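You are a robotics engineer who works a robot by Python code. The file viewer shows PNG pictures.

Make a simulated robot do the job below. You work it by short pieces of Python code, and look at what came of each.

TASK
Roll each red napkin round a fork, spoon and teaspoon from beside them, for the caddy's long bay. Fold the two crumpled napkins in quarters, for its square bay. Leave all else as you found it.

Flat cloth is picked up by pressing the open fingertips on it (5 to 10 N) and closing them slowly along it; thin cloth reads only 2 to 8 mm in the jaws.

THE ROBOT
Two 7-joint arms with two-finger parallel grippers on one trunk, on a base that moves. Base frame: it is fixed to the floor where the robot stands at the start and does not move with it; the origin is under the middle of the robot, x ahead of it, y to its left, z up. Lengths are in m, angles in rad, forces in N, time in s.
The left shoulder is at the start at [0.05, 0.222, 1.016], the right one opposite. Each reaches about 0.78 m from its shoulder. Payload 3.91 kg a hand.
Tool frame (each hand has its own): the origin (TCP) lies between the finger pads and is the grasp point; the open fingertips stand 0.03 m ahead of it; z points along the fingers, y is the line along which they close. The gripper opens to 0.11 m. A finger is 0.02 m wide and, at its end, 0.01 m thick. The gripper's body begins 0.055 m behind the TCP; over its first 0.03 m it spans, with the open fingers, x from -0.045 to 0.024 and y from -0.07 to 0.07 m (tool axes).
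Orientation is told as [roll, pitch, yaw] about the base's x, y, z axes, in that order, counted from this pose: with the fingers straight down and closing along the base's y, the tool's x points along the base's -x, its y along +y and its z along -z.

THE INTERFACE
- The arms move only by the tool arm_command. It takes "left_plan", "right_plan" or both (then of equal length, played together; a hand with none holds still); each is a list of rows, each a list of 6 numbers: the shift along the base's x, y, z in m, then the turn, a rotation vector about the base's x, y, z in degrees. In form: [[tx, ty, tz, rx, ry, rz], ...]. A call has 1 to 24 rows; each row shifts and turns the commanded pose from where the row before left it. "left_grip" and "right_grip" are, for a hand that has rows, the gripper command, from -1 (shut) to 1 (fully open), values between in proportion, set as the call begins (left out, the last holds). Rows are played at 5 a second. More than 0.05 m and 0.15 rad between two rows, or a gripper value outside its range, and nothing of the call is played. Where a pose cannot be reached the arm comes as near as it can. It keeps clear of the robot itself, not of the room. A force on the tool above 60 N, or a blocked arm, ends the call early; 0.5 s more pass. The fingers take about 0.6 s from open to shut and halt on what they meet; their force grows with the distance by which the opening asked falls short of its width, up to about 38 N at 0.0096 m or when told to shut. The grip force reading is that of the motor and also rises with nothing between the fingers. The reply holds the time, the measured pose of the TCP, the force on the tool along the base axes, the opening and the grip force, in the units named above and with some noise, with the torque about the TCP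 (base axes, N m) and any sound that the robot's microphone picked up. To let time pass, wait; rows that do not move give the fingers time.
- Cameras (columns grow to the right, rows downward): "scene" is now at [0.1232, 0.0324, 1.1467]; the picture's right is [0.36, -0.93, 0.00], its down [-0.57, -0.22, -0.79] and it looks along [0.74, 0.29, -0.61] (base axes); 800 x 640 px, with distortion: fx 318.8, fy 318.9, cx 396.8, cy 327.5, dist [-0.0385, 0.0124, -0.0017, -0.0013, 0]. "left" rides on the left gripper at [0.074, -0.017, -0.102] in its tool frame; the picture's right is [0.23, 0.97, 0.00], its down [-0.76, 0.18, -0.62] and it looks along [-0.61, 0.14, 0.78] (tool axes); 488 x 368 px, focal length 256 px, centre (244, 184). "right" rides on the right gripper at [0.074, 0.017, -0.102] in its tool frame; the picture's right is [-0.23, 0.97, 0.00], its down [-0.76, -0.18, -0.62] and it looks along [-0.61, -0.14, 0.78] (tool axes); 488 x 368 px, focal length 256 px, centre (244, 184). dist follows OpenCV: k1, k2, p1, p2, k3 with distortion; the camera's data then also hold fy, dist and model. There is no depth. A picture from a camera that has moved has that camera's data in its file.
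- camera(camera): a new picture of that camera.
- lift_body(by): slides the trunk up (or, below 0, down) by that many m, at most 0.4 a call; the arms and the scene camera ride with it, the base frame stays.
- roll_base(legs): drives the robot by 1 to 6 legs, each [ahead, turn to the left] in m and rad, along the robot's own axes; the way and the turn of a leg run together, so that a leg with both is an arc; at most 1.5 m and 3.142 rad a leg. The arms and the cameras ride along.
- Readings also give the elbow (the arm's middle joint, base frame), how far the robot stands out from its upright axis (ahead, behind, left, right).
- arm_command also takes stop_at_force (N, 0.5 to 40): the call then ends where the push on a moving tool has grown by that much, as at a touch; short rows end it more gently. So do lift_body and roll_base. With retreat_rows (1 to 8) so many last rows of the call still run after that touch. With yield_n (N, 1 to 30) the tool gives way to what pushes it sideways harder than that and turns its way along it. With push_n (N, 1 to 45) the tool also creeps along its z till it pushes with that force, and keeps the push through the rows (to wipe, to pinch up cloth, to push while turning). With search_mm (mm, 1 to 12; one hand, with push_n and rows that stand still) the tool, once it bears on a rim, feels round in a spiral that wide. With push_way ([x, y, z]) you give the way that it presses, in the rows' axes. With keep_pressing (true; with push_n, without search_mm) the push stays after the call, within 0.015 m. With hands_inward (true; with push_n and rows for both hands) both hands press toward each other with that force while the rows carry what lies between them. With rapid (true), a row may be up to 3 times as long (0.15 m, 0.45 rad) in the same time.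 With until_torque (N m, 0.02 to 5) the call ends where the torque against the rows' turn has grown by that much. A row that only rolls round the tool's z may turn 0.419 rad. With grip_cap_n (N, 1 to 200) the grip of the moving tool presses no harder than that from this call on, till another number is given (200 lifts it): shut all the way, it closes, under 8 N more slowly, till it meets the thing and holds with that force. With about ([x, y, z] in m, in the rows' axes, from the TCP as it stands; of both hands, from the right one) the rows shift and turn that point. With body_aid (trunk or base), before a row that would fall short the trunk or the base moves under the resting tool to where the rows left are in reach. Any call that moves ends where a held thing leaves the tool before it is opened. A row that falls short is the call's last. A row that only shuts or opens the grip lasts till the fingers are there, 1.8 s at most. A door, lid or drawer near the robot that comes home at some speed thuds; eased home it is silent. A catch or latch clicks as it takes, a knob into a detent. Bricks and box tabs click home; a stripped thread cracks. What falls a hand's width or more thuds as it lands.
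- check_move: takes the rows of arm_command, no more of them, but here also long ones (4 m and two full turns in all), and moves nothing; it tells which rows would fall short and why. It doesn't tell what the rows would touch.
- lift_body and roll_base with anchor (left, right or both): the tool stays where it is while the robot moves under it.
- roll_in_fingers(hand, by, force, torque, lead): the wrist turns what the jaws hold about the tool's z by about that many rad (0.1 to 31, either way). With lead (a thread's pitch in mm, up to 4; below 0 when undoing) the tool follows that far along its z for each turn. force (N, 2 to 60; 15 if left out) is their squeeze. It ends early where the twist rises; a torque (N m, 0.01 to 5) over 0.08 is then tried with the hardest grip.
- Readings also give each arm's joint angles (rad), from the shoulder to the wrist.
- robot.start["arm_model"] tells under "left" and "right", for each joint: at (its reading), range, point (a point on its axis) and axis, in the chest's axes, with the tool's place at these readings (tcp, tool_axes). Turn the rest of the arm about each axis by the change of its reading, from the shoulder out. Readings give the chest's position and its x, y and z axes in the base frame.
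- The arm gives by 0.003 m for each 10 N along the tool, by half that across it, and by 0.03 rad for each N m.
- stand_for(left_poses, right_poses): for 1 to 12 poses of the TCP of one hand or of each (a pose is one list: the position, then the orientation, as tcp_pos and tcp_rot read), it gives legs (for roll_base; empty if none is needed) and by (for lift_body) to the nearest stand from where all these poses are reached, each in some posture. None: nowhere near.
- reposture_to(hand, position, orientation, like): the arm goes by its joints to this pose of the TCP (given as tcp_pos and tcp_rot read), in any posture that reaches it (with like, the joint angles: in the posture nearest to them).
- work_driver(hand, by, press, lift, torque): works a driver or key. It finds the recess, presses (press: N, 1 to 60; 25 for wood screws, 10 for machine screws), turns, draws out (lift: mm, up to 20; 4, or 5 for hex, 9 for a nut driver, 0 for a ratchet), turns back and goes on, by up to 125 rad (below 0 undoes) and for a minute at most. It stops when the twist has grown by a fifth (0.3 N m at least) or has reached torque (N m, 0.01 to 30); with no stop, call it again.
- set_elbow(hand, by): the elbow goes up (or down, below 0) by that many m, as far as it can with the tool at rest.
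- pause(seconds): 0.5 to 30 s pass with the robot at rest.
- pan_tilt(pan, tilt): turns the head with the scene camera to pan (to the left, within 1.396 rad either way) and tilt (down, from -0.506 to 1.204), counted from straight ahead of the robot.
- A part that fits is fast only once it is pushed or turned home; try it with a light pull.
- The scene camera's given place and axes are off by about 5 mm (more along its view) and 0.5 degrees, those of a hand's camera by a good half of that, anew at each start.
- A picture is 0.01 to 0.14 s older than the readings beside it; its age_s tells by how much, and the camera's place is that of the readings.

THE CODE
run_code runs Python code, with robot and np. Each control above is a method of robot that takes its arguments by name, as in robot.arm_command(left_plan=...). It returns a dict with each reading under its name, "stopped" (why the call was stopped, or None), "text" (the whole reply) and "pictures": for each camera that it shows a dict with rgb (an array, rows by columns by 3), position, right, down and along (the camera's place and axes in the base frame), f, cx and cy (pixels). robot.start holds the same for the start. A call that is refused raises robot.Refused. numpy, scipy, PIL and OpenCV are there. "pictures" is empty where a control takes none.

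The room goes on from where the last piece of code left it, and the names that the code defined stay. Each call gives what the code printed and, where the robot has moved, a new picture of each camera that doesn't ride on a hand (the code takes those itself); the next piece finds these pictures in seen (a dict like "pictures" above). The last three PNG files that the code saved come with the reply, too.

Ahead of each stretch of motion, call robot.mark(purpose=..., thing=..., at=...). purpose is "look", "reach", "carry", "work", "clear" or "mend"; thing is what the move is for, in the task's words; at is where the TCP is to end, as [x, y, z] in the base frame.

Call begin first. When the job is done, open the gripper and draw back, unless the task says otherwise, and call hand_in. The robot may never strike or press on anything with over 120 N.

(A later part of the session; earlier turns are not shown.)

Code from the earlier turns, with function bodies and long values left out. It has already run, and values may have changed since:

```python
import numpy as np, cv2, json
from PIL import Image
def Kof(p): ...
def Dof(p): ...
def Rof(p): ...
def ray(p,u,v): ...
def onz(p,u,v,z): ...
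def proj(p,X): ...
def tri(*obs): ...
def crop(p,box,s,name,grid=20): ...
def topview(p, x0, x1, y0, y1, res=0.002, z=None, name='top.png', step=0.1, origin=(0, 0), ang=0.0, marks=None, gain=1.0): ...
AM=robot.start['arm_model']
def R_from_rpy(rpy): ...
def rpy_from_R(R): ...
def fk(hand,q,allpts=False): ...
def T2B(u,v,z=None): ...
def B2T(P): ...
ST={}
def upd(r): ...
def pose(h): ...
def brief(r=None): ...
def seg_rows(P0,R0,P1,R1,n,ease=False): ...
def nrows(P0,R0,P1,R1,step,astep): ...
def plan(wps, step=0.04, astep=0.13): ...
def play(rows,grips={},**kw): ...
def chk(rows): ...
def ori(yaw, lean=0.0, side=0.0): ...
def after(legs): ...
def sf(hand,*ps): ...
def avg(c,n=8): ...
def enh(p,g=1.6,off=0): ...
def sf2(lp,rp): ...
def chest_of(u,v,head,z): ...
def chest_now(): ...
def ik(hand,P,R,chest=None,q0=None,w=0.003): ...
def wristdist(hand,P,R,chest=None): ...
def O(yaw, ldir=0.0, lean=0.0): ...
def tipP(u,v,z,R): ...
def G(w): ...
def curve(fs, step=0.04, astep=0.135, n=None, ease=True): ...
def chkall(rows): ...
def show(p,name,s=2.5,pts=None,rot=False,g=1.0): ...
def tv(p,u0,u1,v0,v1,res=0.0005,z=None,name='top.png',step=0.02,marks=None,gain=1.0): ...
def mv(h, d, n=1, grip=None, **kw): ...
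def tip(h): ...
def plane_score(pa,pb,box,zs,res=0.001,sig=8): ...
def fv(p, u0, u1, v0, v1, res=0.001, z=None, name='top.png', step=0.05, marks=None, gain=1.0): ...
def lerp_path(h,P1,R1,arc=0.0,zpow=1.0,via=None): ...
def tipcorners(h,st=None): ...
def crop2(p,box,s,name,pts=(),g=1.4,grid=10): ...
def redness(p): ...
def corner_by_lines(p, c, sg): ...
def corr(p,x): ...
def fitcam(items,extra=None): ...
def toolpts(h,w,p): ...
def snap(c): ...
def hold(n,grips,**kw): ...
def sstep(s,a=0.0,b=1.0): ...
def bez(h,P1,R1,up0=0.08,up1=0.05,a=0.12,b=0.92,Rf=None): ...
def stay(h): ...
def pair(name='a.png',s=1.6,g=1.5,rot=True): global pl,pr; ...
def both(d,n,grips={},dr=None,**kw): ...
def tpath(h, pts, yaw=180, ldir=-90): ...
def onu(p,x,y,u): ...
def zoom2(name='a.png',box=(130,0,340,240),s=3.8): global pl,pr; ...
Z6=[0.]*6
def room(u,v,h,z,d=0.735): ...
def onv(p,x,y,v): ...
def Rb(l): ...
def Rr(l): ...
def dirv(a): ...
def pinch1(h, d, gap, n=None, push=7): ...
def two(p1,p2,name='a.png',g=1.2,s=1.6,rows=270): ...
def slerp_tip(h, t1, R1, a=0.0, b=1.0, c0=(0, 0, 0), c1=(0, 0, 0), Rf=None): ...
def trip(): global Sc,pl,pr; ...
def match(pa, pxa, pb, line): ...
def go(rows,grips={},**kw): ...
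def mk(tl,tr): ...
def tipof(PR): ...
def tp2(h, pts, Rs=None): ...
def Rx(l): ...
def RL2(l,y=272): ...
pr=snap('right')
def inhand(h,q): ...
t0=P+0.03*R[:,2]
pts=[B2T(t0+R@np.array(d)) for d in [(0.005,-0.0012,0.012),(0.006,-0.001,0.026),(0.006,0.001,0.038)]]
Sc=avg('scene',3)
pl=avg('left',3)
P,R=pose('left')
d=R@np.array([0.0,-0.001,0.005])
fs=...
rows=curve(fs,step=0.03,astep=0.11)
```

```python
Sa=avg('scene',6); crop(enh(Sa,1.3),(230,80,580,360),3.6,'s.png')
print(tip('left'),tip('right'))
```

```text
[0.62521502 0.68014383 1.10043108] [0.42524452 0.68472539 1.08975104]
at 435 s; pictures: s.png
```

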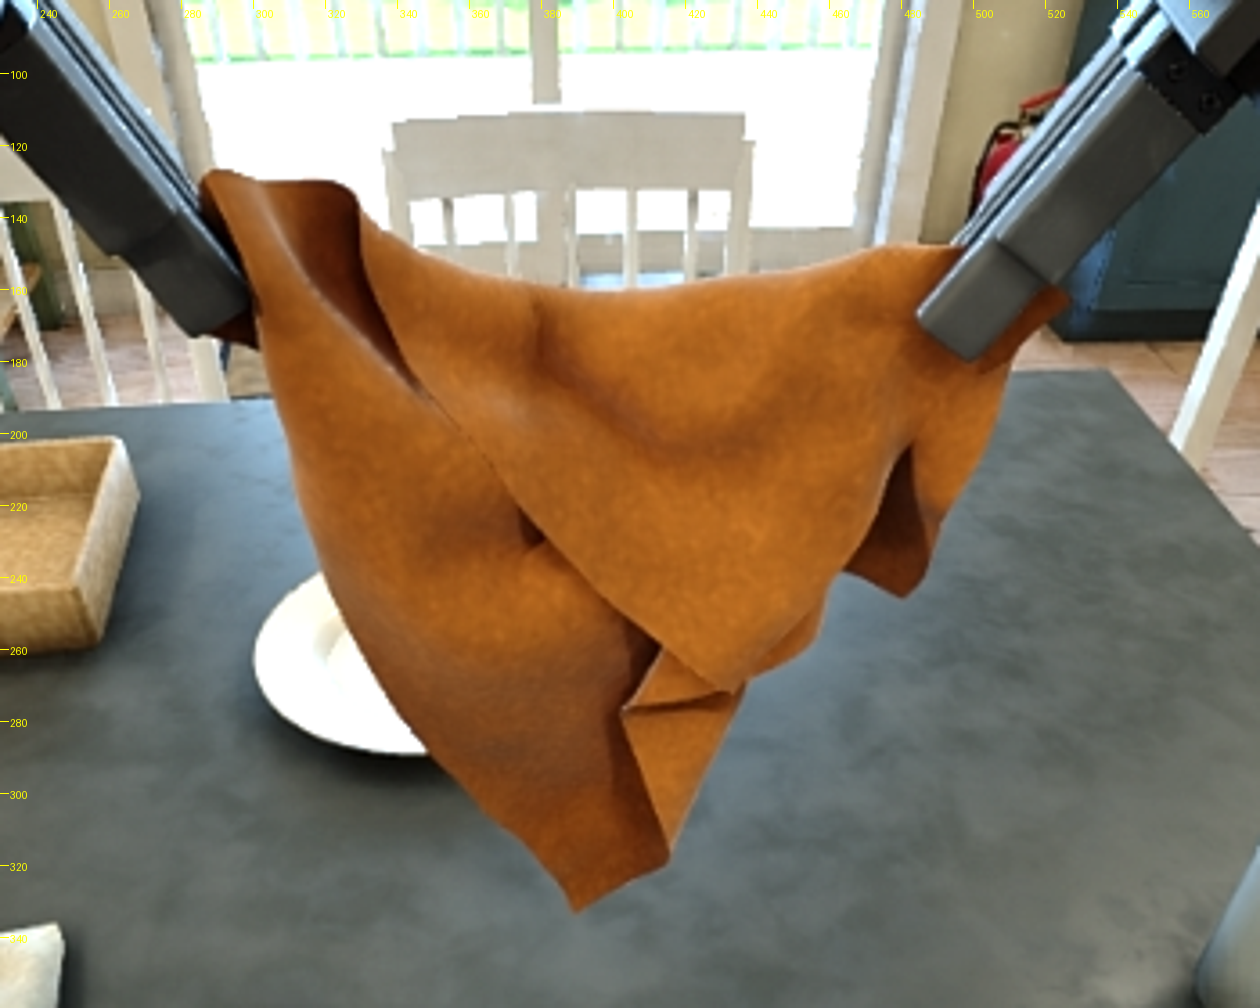

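```python
RL=O(180,0,5); RR=O(180,0,72)
fl=slerp_tip('left',(0.62,0.70,1.185),RL,a=0.2,b=1.0,c0=(0,0,0.0),c1=(0,0,-0.03))
fr=slerp_tip('right',(0.465,0.70,0.935),RR,a=0.15,b=1.0,c0=(-0.07,0.01,0.07),c1=(-0.06,0,0.05))
for s in np.linspace(0,1,6):
    P,R=fr(s); print(tipof((P,R)).round(3),B2T(P-0.19*R[:,2]).round(3),round(wristdist('right',P,R),3),round(wristdist('left',*fl(s)),3))
rows=curve({'left':fl,'right':fr},step=0.03,astep=0.11)
print(len(rows['left']),chkall(rows))
```

```text
[0.425 0.685 1.09 ] [0.313 0.715 1.276] 0.398 0.414
[0.397 0.69  1.105] [0.279 0.719 1.289] 0.403 0.415
[0.392 0.694 1.08 ] [0.247 0.718 1.244] 0.393 0.433
[0.405 0.698 1.031] [0.229 0.713 1.163] 0.384 0.461
[0.431 0.699 0.977] [0.233 0.706 1.072] 0.389 0.491
[0.465 0.7   0.935] [0.256 0.7   1.003] 0.402 0.514
10 every row is in reach
at 435 s; pictures: scene
```

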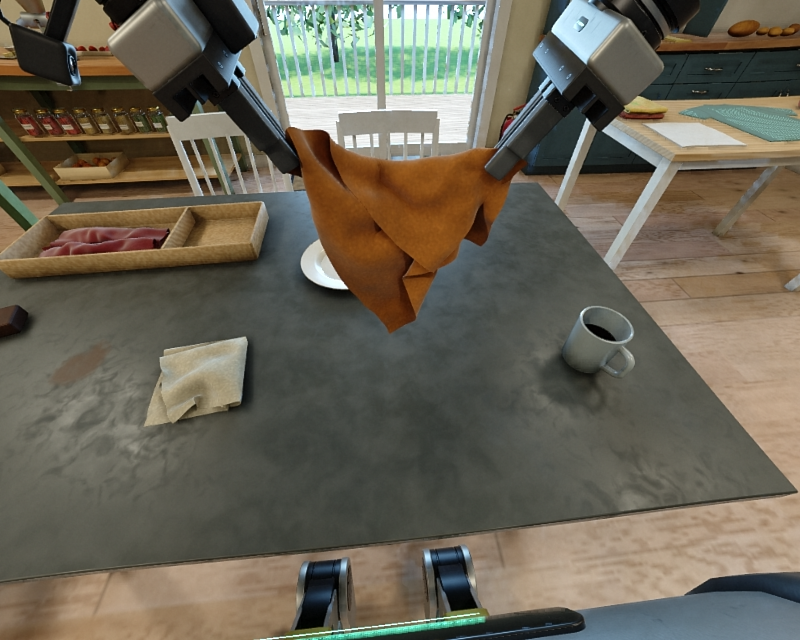

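```python
robot.mark(purpose='reach',thing='second corner of the orange napkin',at=[float(x) for x in fr(1)[0]])
rows={'left':[Z6]*2+rows['left'],'right':[Z6]*2+rows['right']}
r=go(rows,{'right':G(0.05)})
brief(); print(B2T(ST['right_elbow']) if 'right_elbow' in ST else [k for k in ST])
import time; time.sleep(1.0)
trip(); crop(enh(Sc,1.2),(150,0,560,400),2.7,'s.png'); two(pl,pr,'a.png',g=1.2,s=1.5,rows=368)
```

```text
L T [0.6175 0.6997 1.2142] z [ 0.09 -0.   -1.  ] y [ 0. -1.  0.] F [1.1, -1.2, -1.5] w 0.0017 g 37.8 q [2.42, 0.16, -1.91, 1.15, 2.34, -1.84, -0.66]
R T [0.4365 0.7002 0.9446] z [ 0.95  0.   -0.31] y [-0.   -1.   -0.01] F [-3.5, -4.3, 1.2] w 0.0503 g 0.1 q [1.35, 1.09, -1.65, 1.77, -0.36, 0.82, -1.62]
base T [0.562 1.131] -1.56 chest z 1.114 t 438.6
  > left joints allow a turn about the tool's z of: [2.443, -3.84]
  > right joints allow a turn about the tool's z of: [5.236, -1.571]
  > stops so far: 2
[0.08783525 0.92249985 1.078     ]
at 440 s; pictures: scene, s.png, a.png
```

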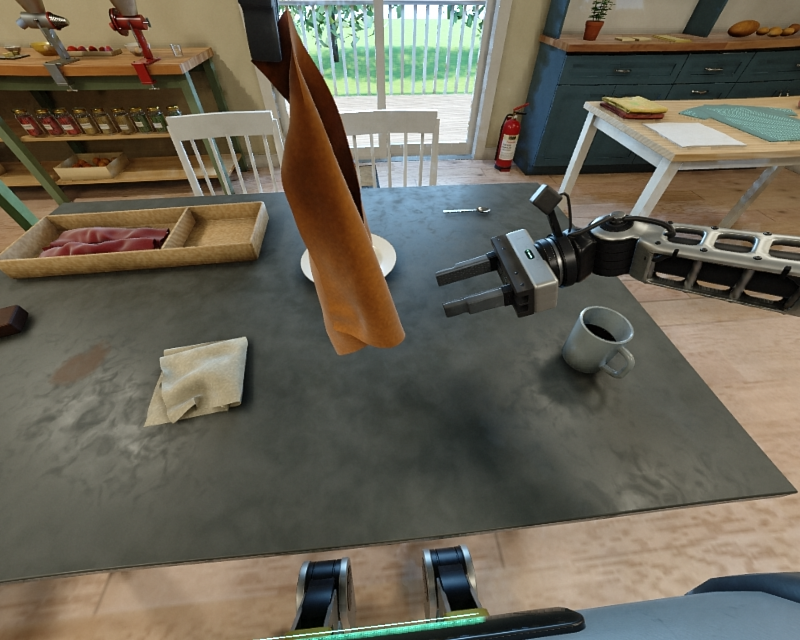

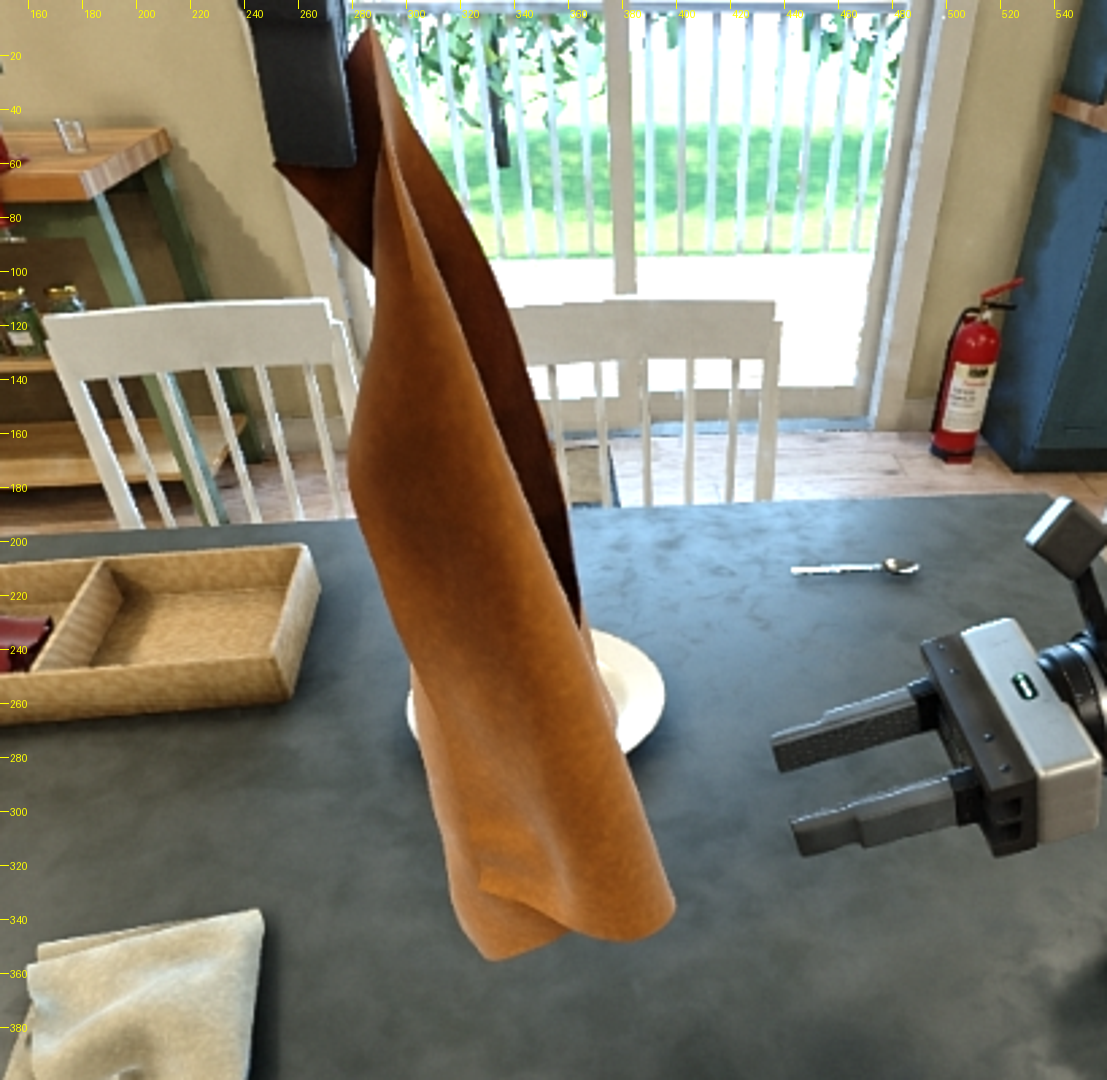

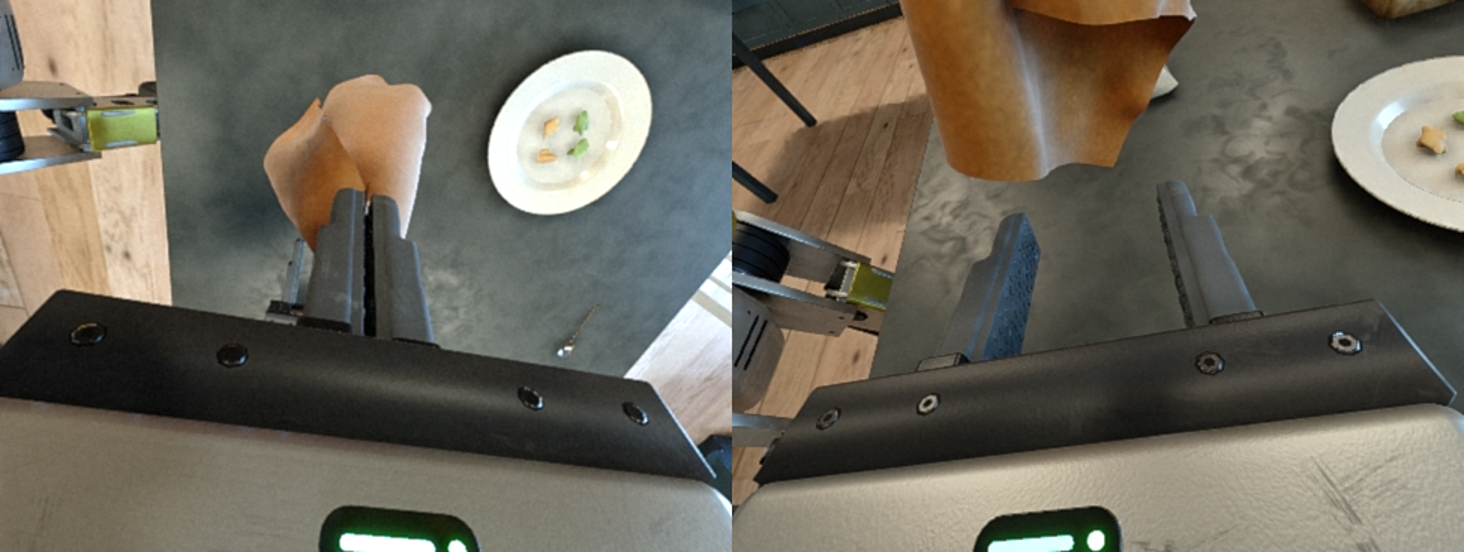

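```python
Sa=avg('scene',12); Ra=avg('right',10); La=avg('left',8)
def gam(p,g=0.7,k=280):
    q=dict(p); q['rgb']=np.clip((p['rgb']/255.)**g*k,0,255).astype(np.uint8); return q
def local(p,sig=6,k=4):
    a=p['rgb'].astype(np.float32); b=cv2.GaussianBlur(a,(0,0),sig); q=dict(p); q['rgb']=np.clip(128+k*(a-b)/(b.mean(2,keepdims=True)+20)*110,0,255).astype(np.uint8); return q
i1=crop(gam(Sa),(240,0,420,370),3.2,'s.png'); i2=crop(local(Sa),(240,0,420,370),3.2,'s.png')
Image.fromarray(np.hstack([np.array(i1),np.array(i2)])).save('s.png')
crop(gam(Ra),(90,0,340,150),5,'a.png'); crop(gam(La),(150,30,320,200),5,'b.png')
```

```text
at 444 s; pictures: s.png, a.png, b.png
```

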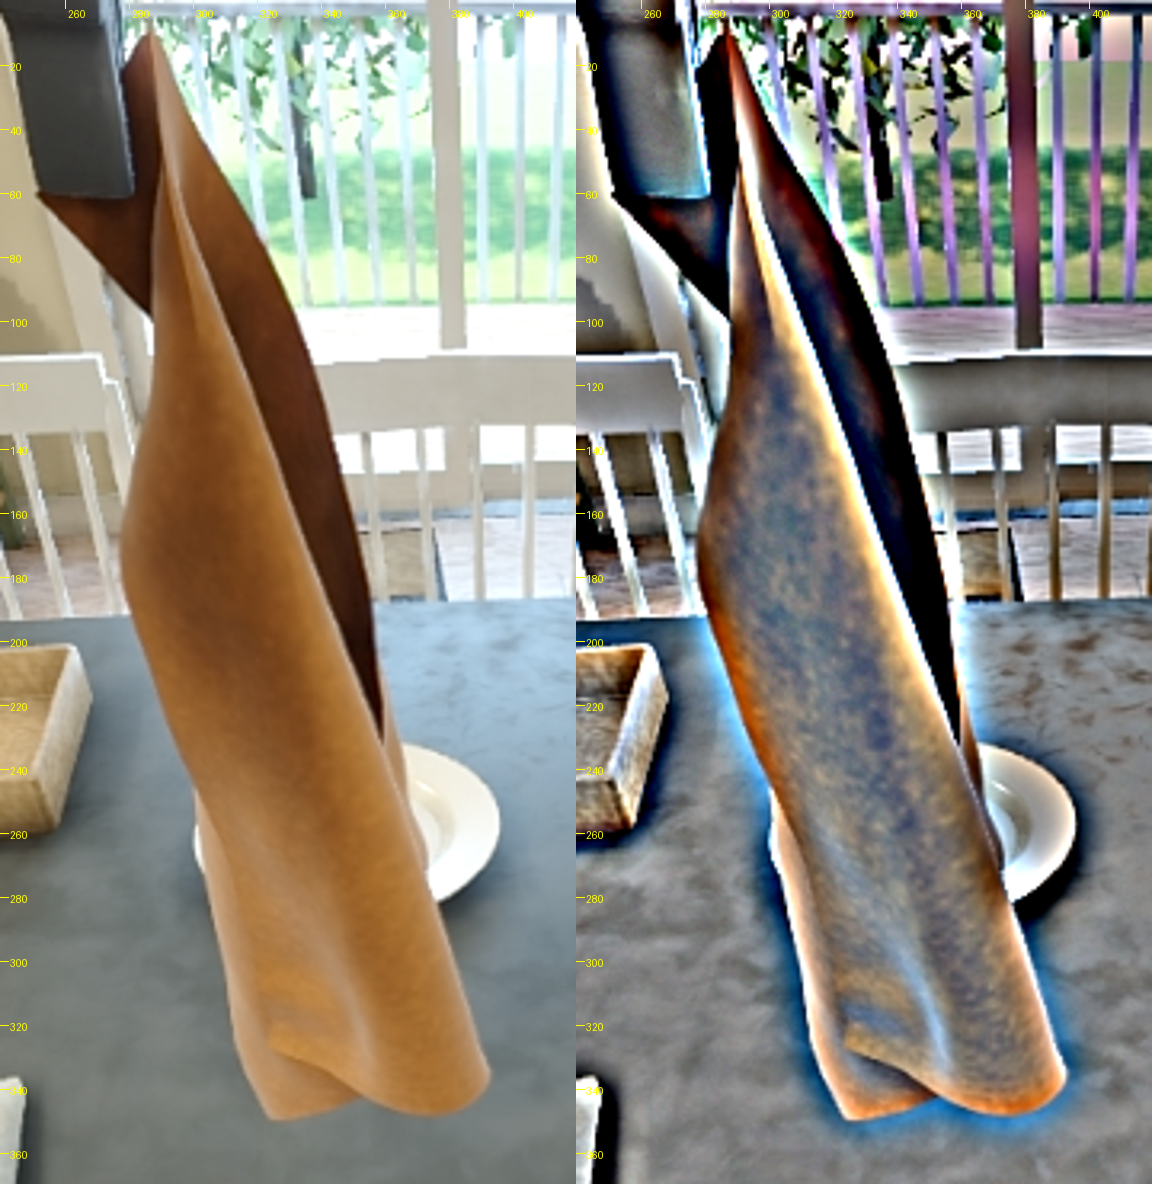

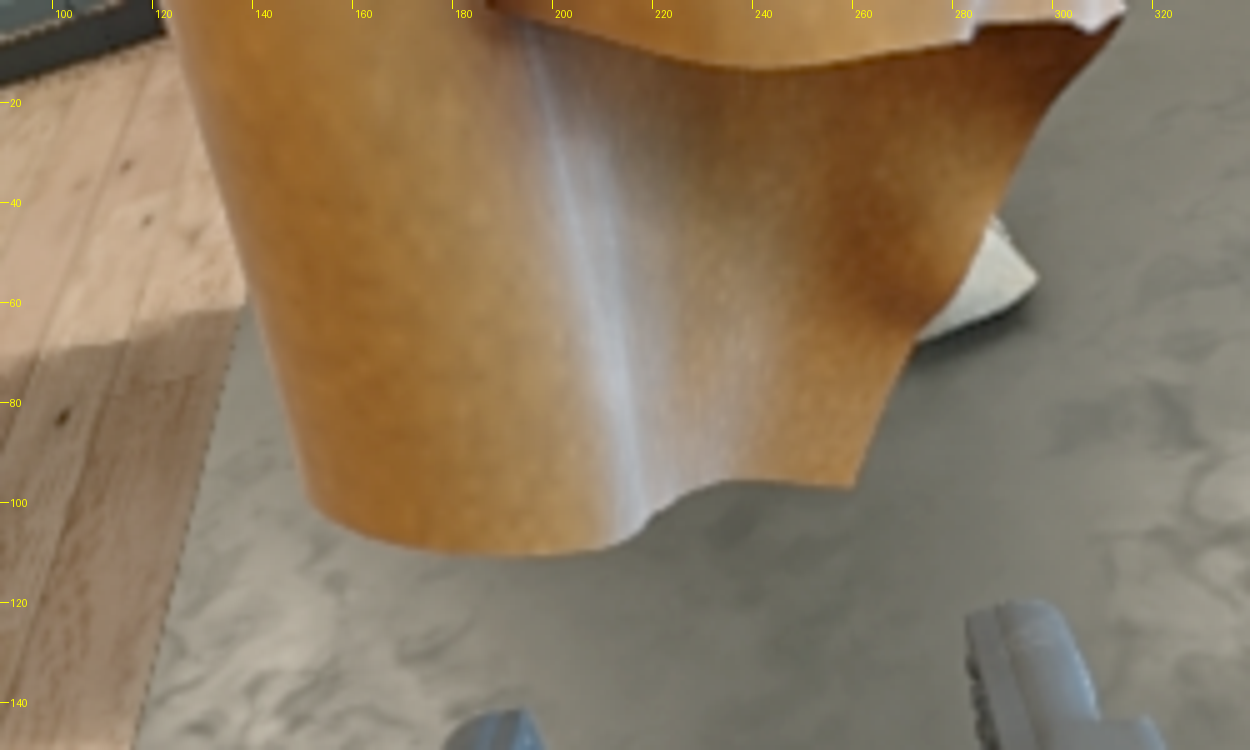

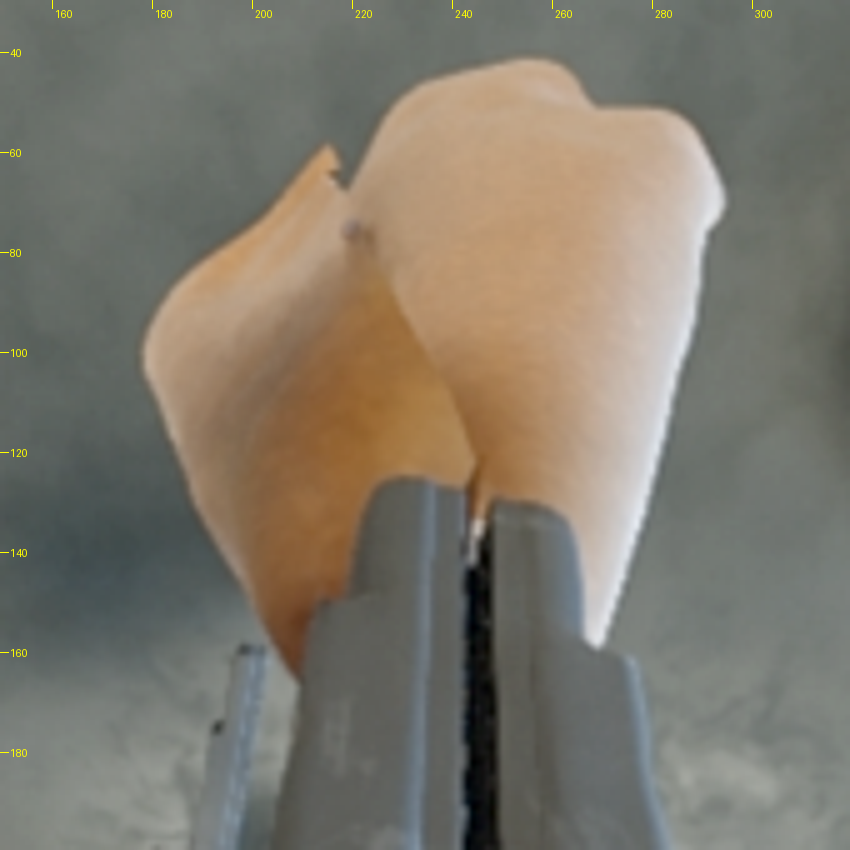

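```python
def tr(*o):
    X,e=tri(*o); return B2T(X).round(3),e
print('F',tr((Sa,324,325),(La,215,59)))
print('D',tr((Sa,325,348),(Ra,260,97)))
print('lobe',match(Sa,(392,335),Ra,[(150,100),(165,107),(190,110),(210,108),(230,96)]))
print('lobe2',match(Sa,(372,347),La,[(179,100),(186,86),(203,73),(215,59)]))
print('lobe3',match(Ra,(151,100),Sa,[(350,341),(372,347),(385,343),(392,335)]))
print('farlobe',match(Ra,(240,13),Sa,[(365,245),(372,268),(372,280)]))
print('tipcorner',onv(Sa,252,60,0.70),'peak',onv(Sa,287,10,0.70))
print(B2T(Sa['position']),B2T(La['position']),B2T(Ra['position']))
for px in [(310,5),(284,7),(240,13),(190,2)]:
    o,d=ray(Ra,*px); print(px,[B2T(o+d*t).round(3).tolist() for t in (0.17,0.22,0.27)])
```

```text
F (array([0.619, 0.73 , 0.918]), [0.0008, 0.0008])
D (array([0.638, 0.692, 0.827]), [0.0046, 0.0046])
lobe (array([0.532, 0.76 , 0.925]), 0.1, array([167., 107.]))
lobe2 (array([0.557, 0.773, 0.921]), 0.1, array([181.,  97.]))
lobe3 (array([0.535, 0.77 , 0.933]), 0.1, array([390., 337.]))
farlobe (array([0.552, 0.688, 0.968]), 0.1, array([372., 272.]))
tipcorner [0.63009201 0.7        1.18404561] peak [0.59756065 0.7        1.21057113]
[0.54627045 1.01166542 1.2288382 ] [0.68104893 0.71359044 1.32039534] [0.36321674 0.681375   1.04679643]
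(310, 5) [[0.515, 0.65, 0.978], [0.56, 0.64, 0.958], [0.605, 0.631, 0.938]]
(284, 7) [[0.518, 0.663, 0.979], [0.564, 0.658, 0.96], [0.609, 0.652, 0.94]]
(240, 13) [[0.52, 0.687, 0.982], [0.566, 0.689, 0.963], [0.612, 0.69, 0.943]]
(190, 2) [[0.522, 0.712, 0.993], [0.568, 0.72, 0.977], [0.615, 0.729, 0.961]]
at 444 s; pictures: none, as the robot has not moved
```

```python
P,R=pose('left'); th=160
w=np.array([0.3,0.6,0.85]+[1]*9+[0.85,0.6,0.3]); w=w/w.sum()
lrows=[[0,0,0]+list(-R[:,2]*th*k) for k in w]
RR=O(160,-20,84)
fr=slerp_tip('right',(0.545,0.697,0.935),RR)
rr=curve({'right':fr},n=7)['right']
rows={'left':lrows,'right':[Z6]*8+rr}
print(np.max(w)*th, chkall(rows)); print(wristdist('right',*fr(1)), ik('right',*fr(1)))
print(AM['left']['range'])
```

```text
12.8 every row is in reach
0.34321103528884117 (array([ 0.90818714,  0.99004759, -1.34187604,  2.02867951, -0.28542386,
        0.18348395, -1.77376727]), 9.898542125910474e-05)
[[-1.15192, 2.96706], [-0.40143, 2.56563], [-2.56563, 2.56563], [0.03491, 2.51327], [-2.86234, 2.86234], [-2.00713, 2.00713], [-3.00197, 3.00197]]
at 444 s; pictures: scene
```

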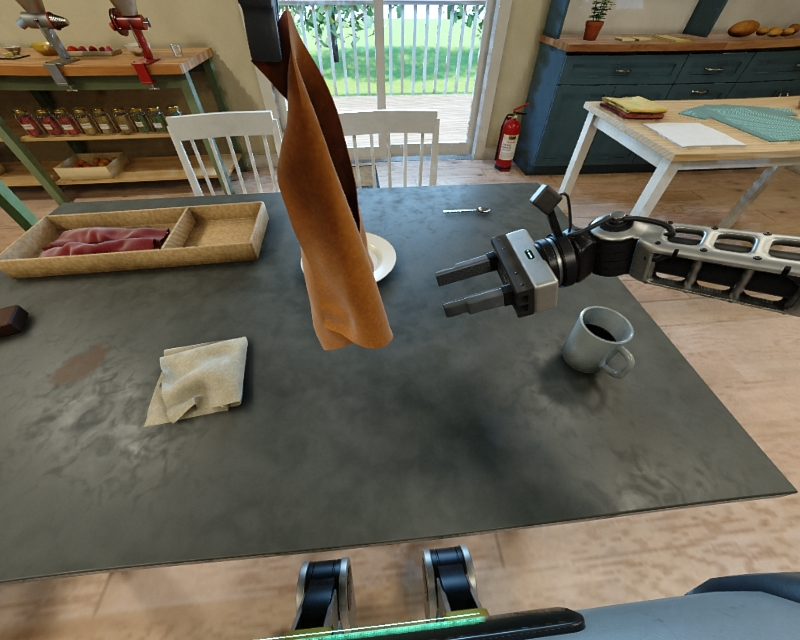

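```python
fl=slerp_tip('left',(0.625,0.70,1.19),O(340,160,10),Rf=lambda k:O(180+160*k,160*k,5+5*k))
fr0=slerp_tip('right',(0.545,0.697,0.938),RR)
fr=lambda s:fr0(float(sstep(np.clip((s-0.55)/0.45,0,1))))
rows=curve({'left':fl,'right':fr},step=0.03,astep=0.14)
print(len(rows['left']))
robot.mark(purpose='reach',thing='second corner of the orange napkin',at=[float(x) for x in fr(1)[0]])
r=go(rows,{'right':G(0.04)})
brief()
time.sleep(2.0)
trip(); crop(enh(Sc,1.2),(150,0,560,400),2.7,'s.png'); two(pl,pr,'a.png',g=1.2,s=1.5,rows=368)
```

```text
21
L T [0.6301 0.6978 1.2191] z [-0.16  0.06 -0.99] y [ 0.34  0.94 -0.  ] F [0.6, 0.3, -0.4] w 0.0017 g 38.1 q [2.45, 0.28, -2.0, 1.19, 2.54, -1.7, 2.05]
R T [0.5171 0.7071 0.9415] z [ 0.94 -0.34 -0.1 ] y [-0.34 -0.94  0.  ] F [0.7, -4.9, 0.0] w 0.0403 g 0.1 q [0.96, 1.0, -1.39, 2.03, -0.18, 0.18, -1.86]
base T [0.562 1.131] -1.56 chest z 1.1133 t 448.6
  > left joints allow a turn about the tool's z of: [5.236, -1.047]
  > right joints allow a turn about the tool's z of: [6.109, -2.094]
  > stops so far: 2
at 449 s; pictures: scene, s.png, a.png
```

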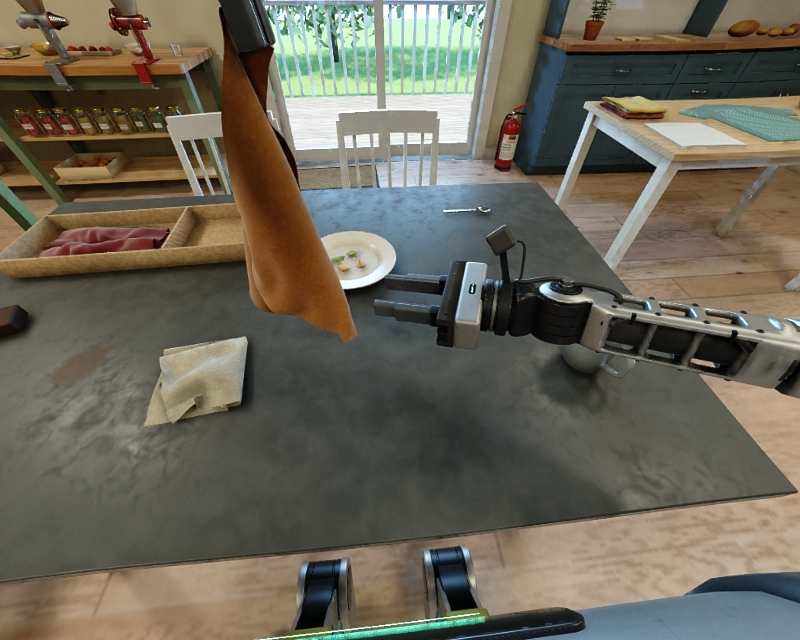

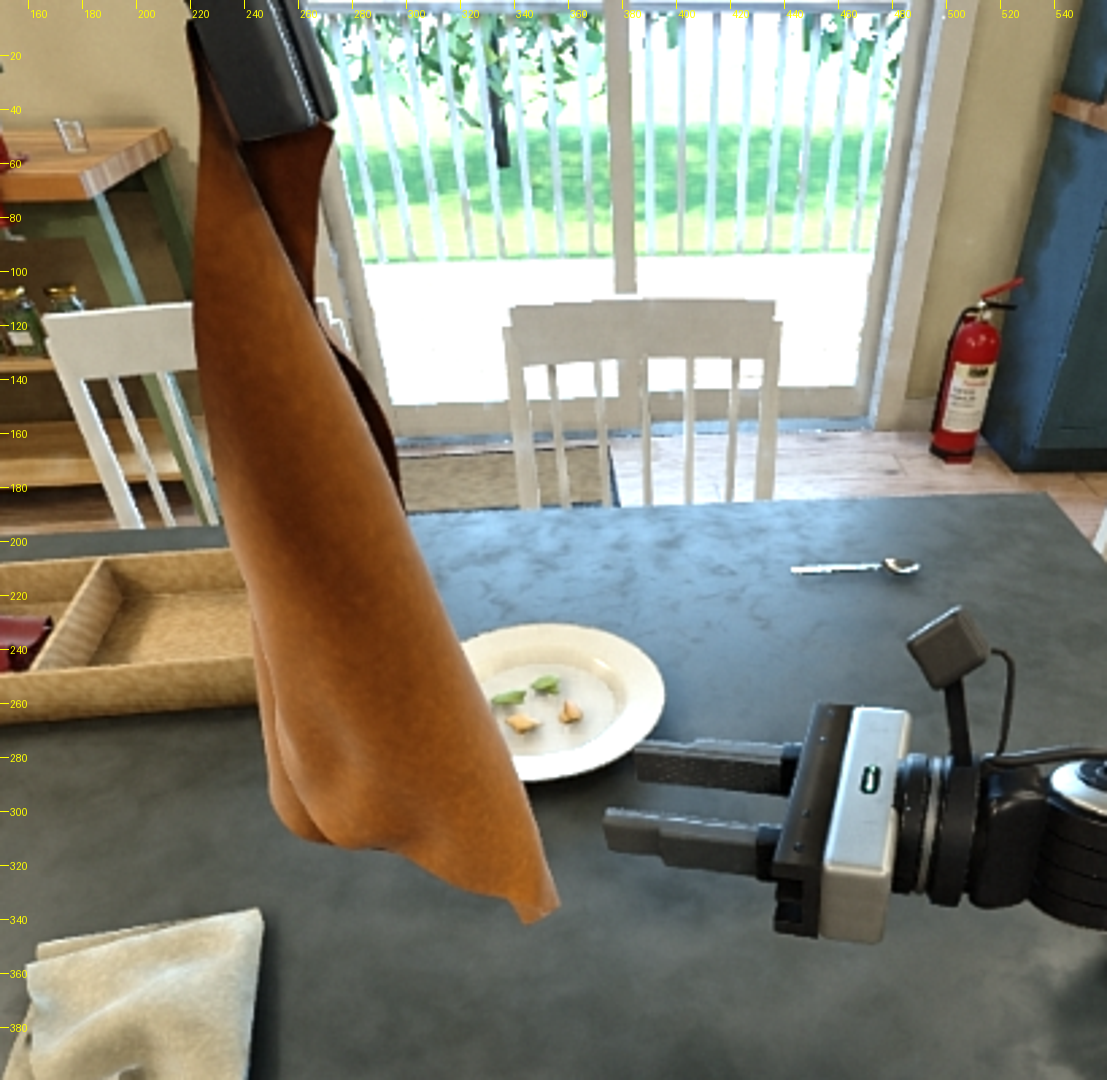

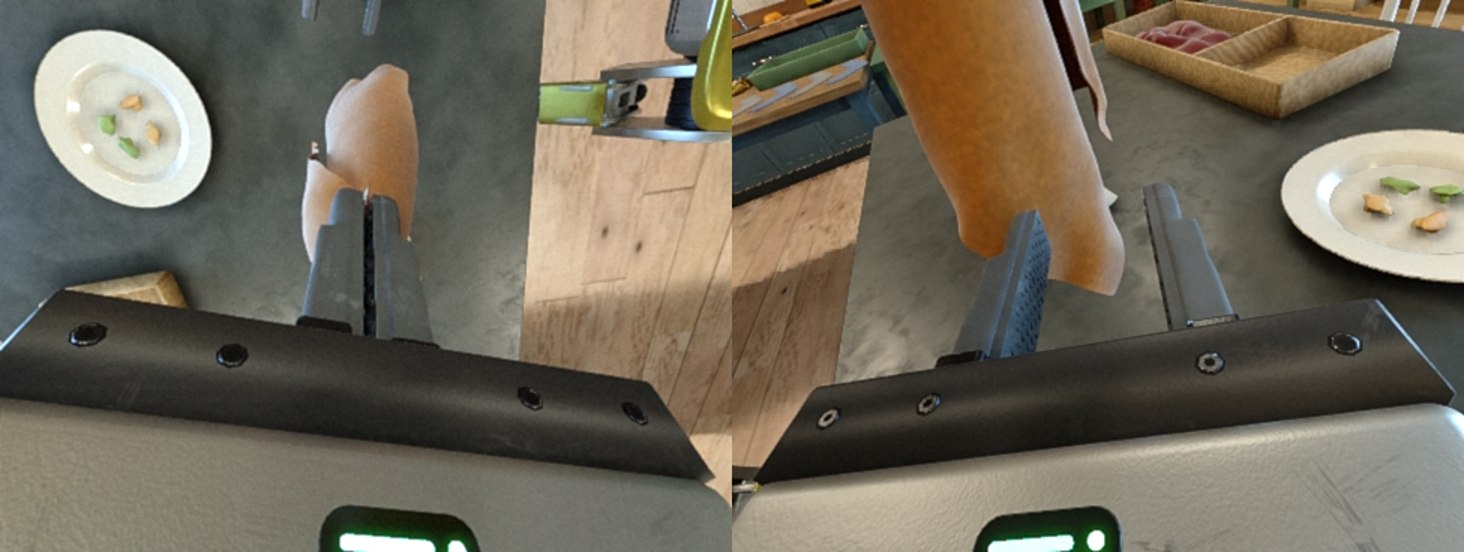

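```python
time.sleep(3.0)
R1=snap('right'); Ra=avg('right',8); La=avg('left',8); R2=snap('right')
print(np.abs(R1['rgb'].astype(float)-R2['rgb'])[:200,100:300].mean())
crop(gam(Ra),(170,0,330,200),5,'a.png'); crop(gam(La),(170,0,320,170),6,'b.png')
```

```text
3.7405
at 449 s; pictures: a.png, b.png
```

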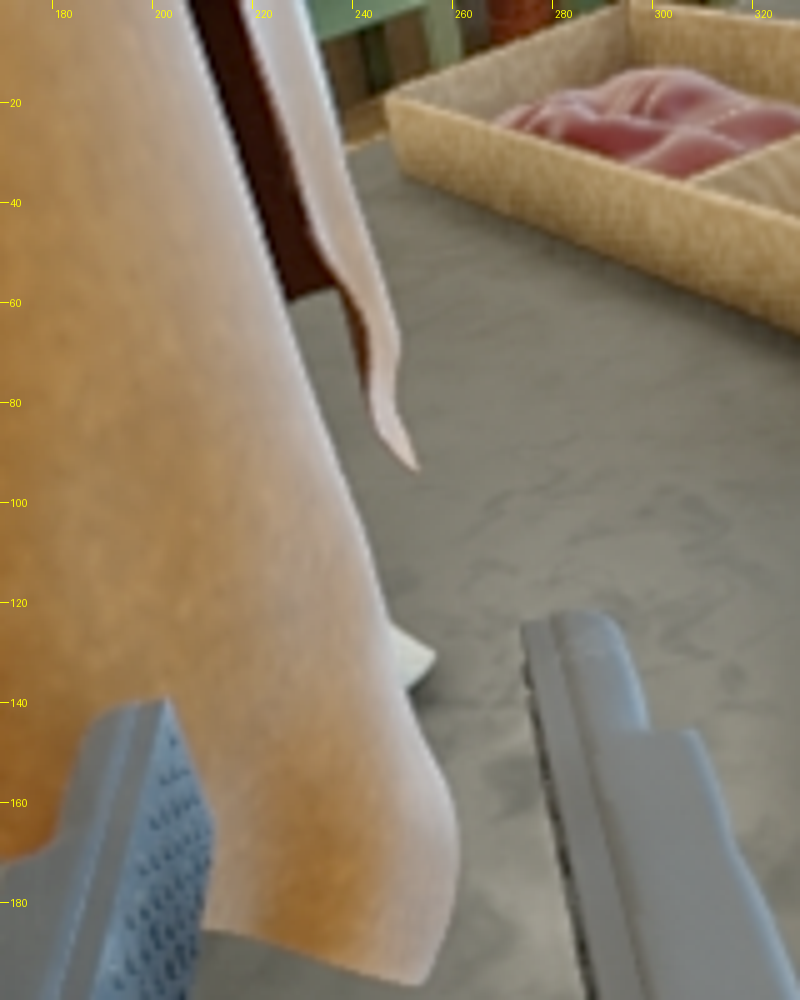

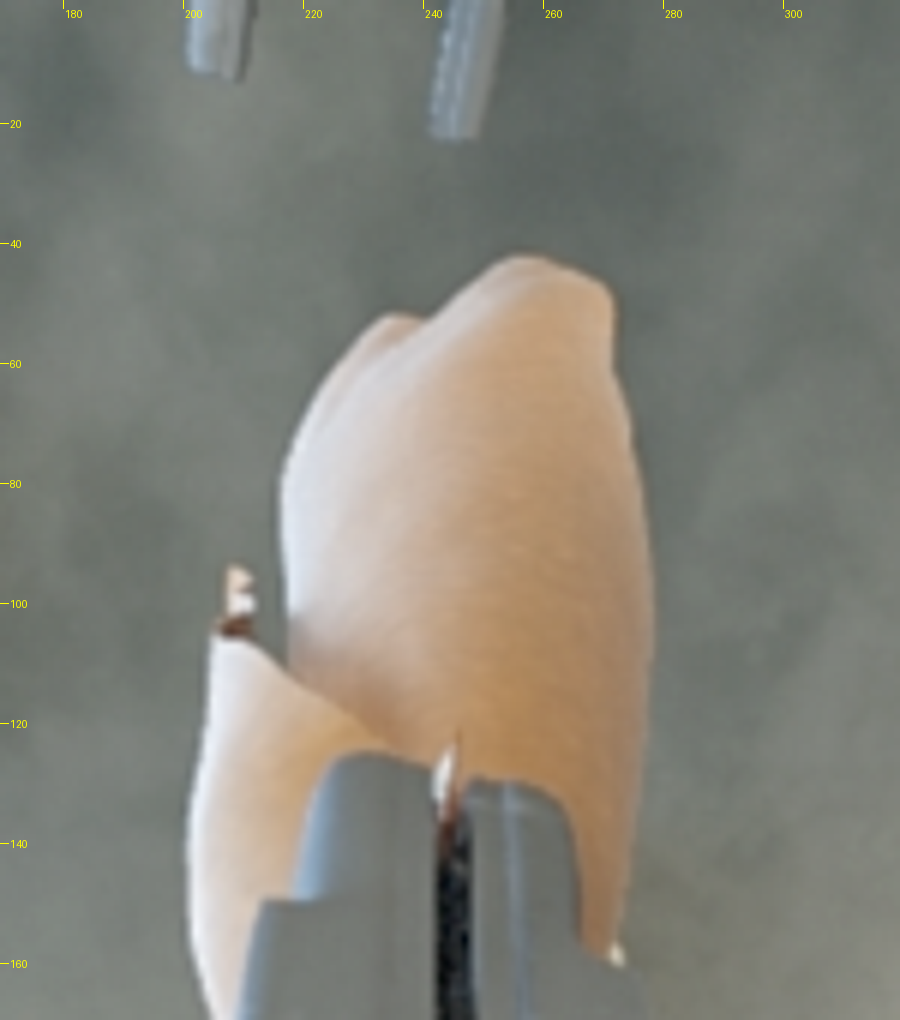

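```python
F,e=tr((Ra,253.5,94),(La,209,94)); print(F,e,inhand('right',F))
for px in [(243,80),(243,67),(236,55),(230,40),(218,0)]:
    q=match(Ra,px,La,[(209,94),(211,100),(206,105),(218,112),(235,124)]); print('E1',px,q,inhand('right',q[0]))
for px in [(227,58),(238,90),(247,122)]:
    q=match(Ra,px,La,[(217,112),(217,80),(222,66),(232,54)]); print('back',px,q,inhand('right',q[0]))
print(proj(La,T2B(*tip('right'))))
```

```text
[0.638 0.656 0.921] [0.001, 0.001] [-0.0067  0.0072  0.1025]
E1 (243, 80) (array([0.657, 0.656, 0.928]), 0.0, array([210., 108.])) [0.0022 0.0008 0.1196]
E1 (243, 67) (array([0.635, 0.66 , 0.948]), 0.1, array([209.,  94.])) [0.0197 0.0045 0.0955]
E1 (236, 55) (array([0.641, 0.661, 0.957]), 0.0, array([211., 100.])) [0.0292 0.0015 0.0999]
E1 (230, 40) (array([0.649, 0.661, 0.966]), 0.2, array([211., 108.])) [ 0.039  -0.0012  0.1064]
E1 (218, 0) (array([0.643, 0.664, 0.995]), 0.1, array([211., 108.])) [ 0.0671 -0.002   0.0968]
back (227, 58) (array([0.615, 0.676, 0.965]), 0.1, array([217.,  80.])) [ 0.0341 -0.0038  0.0697]
back (238, 90) (array([0.618, 0.673, 0.939]), 0.6, array([216.,  80.])) [ 0.0087 -0.002   0.0762]
back (247, 122) (array([0.622, 0.671, 0.906]), 0.2, array([217.,  80.])) [-0.0237 -0.0015  0.0841]
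[[225.07078834  17.18743889]]
at 449 s; pictures: none, as the robot has not moved
```

```python
RR=O(182,2,90)
fr=slerp_tip('right',(0.615,0.6415,0.931),RR,b=0.85,c0=(0.015,-0.012,0),c1=(-0.025,0.0,0))
robot.mark(purpose='reach',thing='second corner of the orange napkin',at=[float(x) for x in tipP(0.658,0.645,0.931,RR)])
r=go(curve({'right':fr},step=0.02,astep=0.09),{'right':G(0.03)})
brief(); print(B2T(ST['right_elbow']))
time.sleep(1.0)
Ra=avg('right',6); La=avg('left',6)
crop(gam(Ra),(150,0,330,200),5,'a.png'); crop(gam(La),(150,0,300,170),6,'b.png')
```

```text
L T [0.6302 0.698  1.2192] z [-0.16  0.06 -0.99] y [ 0.34  0.94 -0.  ] F [0.4, 0.7, -0.5] w 0.0017 g 37.6 q [2.45, 0.28, -2.0, 1.2, 2.54, -1.7, 2.05]
R T [0.5849 0.641  0.9309] z [1.   0.03 0.  ] y [ 0.03 -1.   -0.  ] F [-2.7, -4.2, 1.0] w 0.0303 g 0.1 q [1.09, 0.55, -1.44, 1.35, -0.17, 0.81, -1.86]
base T [0.562 1.131] -1.56 chest z 1.1142 t 451.0
  > right joints allow a turn about the tool's z of: [5.585, -1.571]
  > stops so far: 2
[0.20310808 0.84103098 0.995     ]
at 452 s; pictures: scene, a.png, b.png
```

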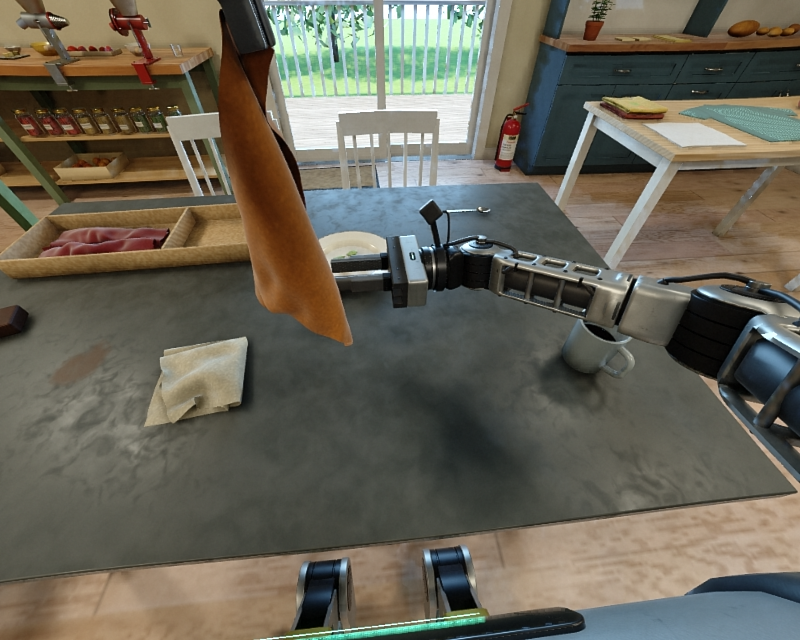

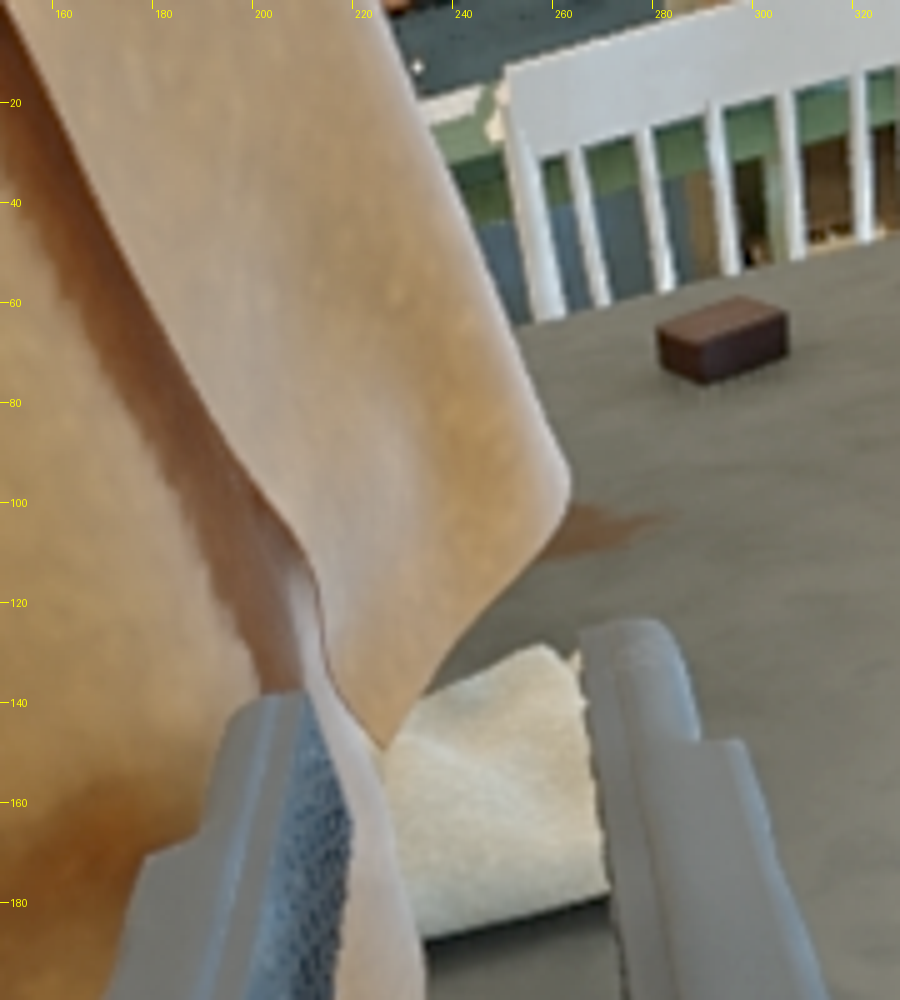

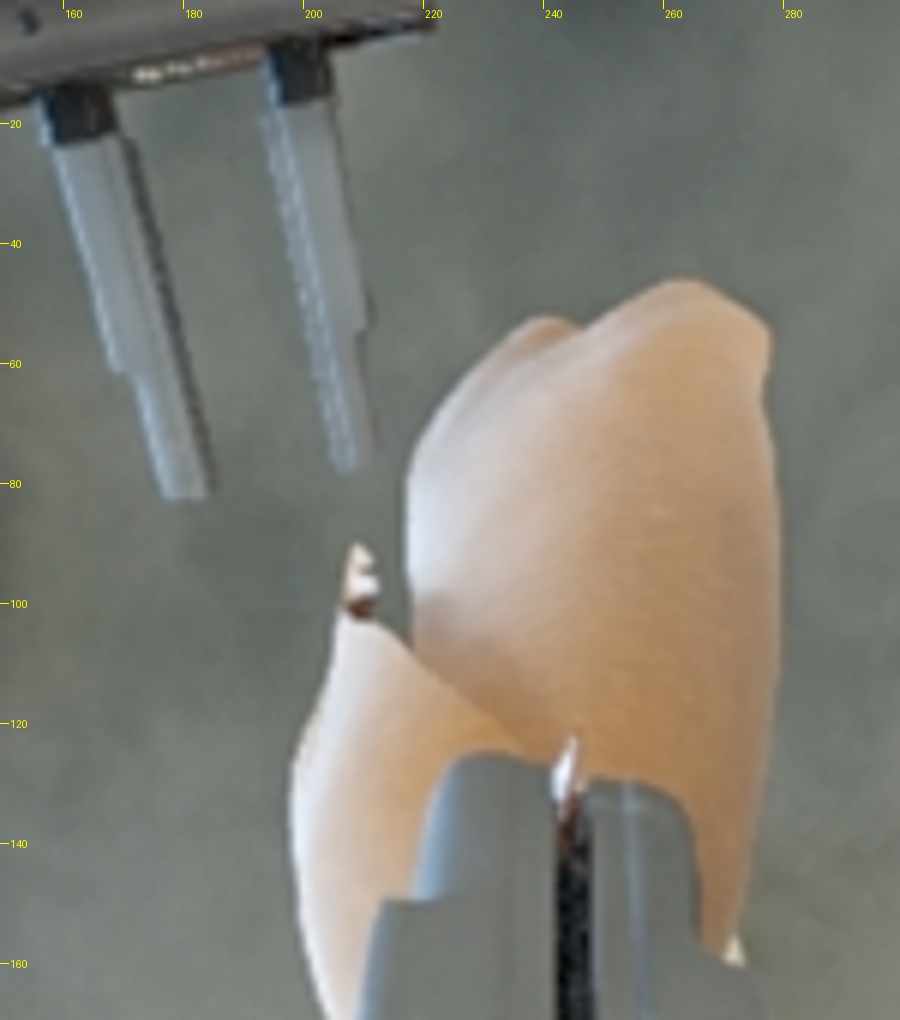

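```python
time.sleep(2.0)
Ra=avg('right',6); La=avg('left',6)
i1=crop(gam(Ra),(170,60,300,190),5,'a.png'); i2=crop(gam(La),(150,40,280,170),5,'b.png')
Image.fromarray(np.hstack([np.array(i1),np.array(i2)])).save('a.png')
F,e=tr((Ra,226,149),(La,209,90)); print(F,e,inhand('right',F))
```

```text
[0.633 0.657 0.921] [0.0011, 0.0011] [-0.0101 -0.0145  0.0185]
at 452 s; pictures: b.png, a.png
```

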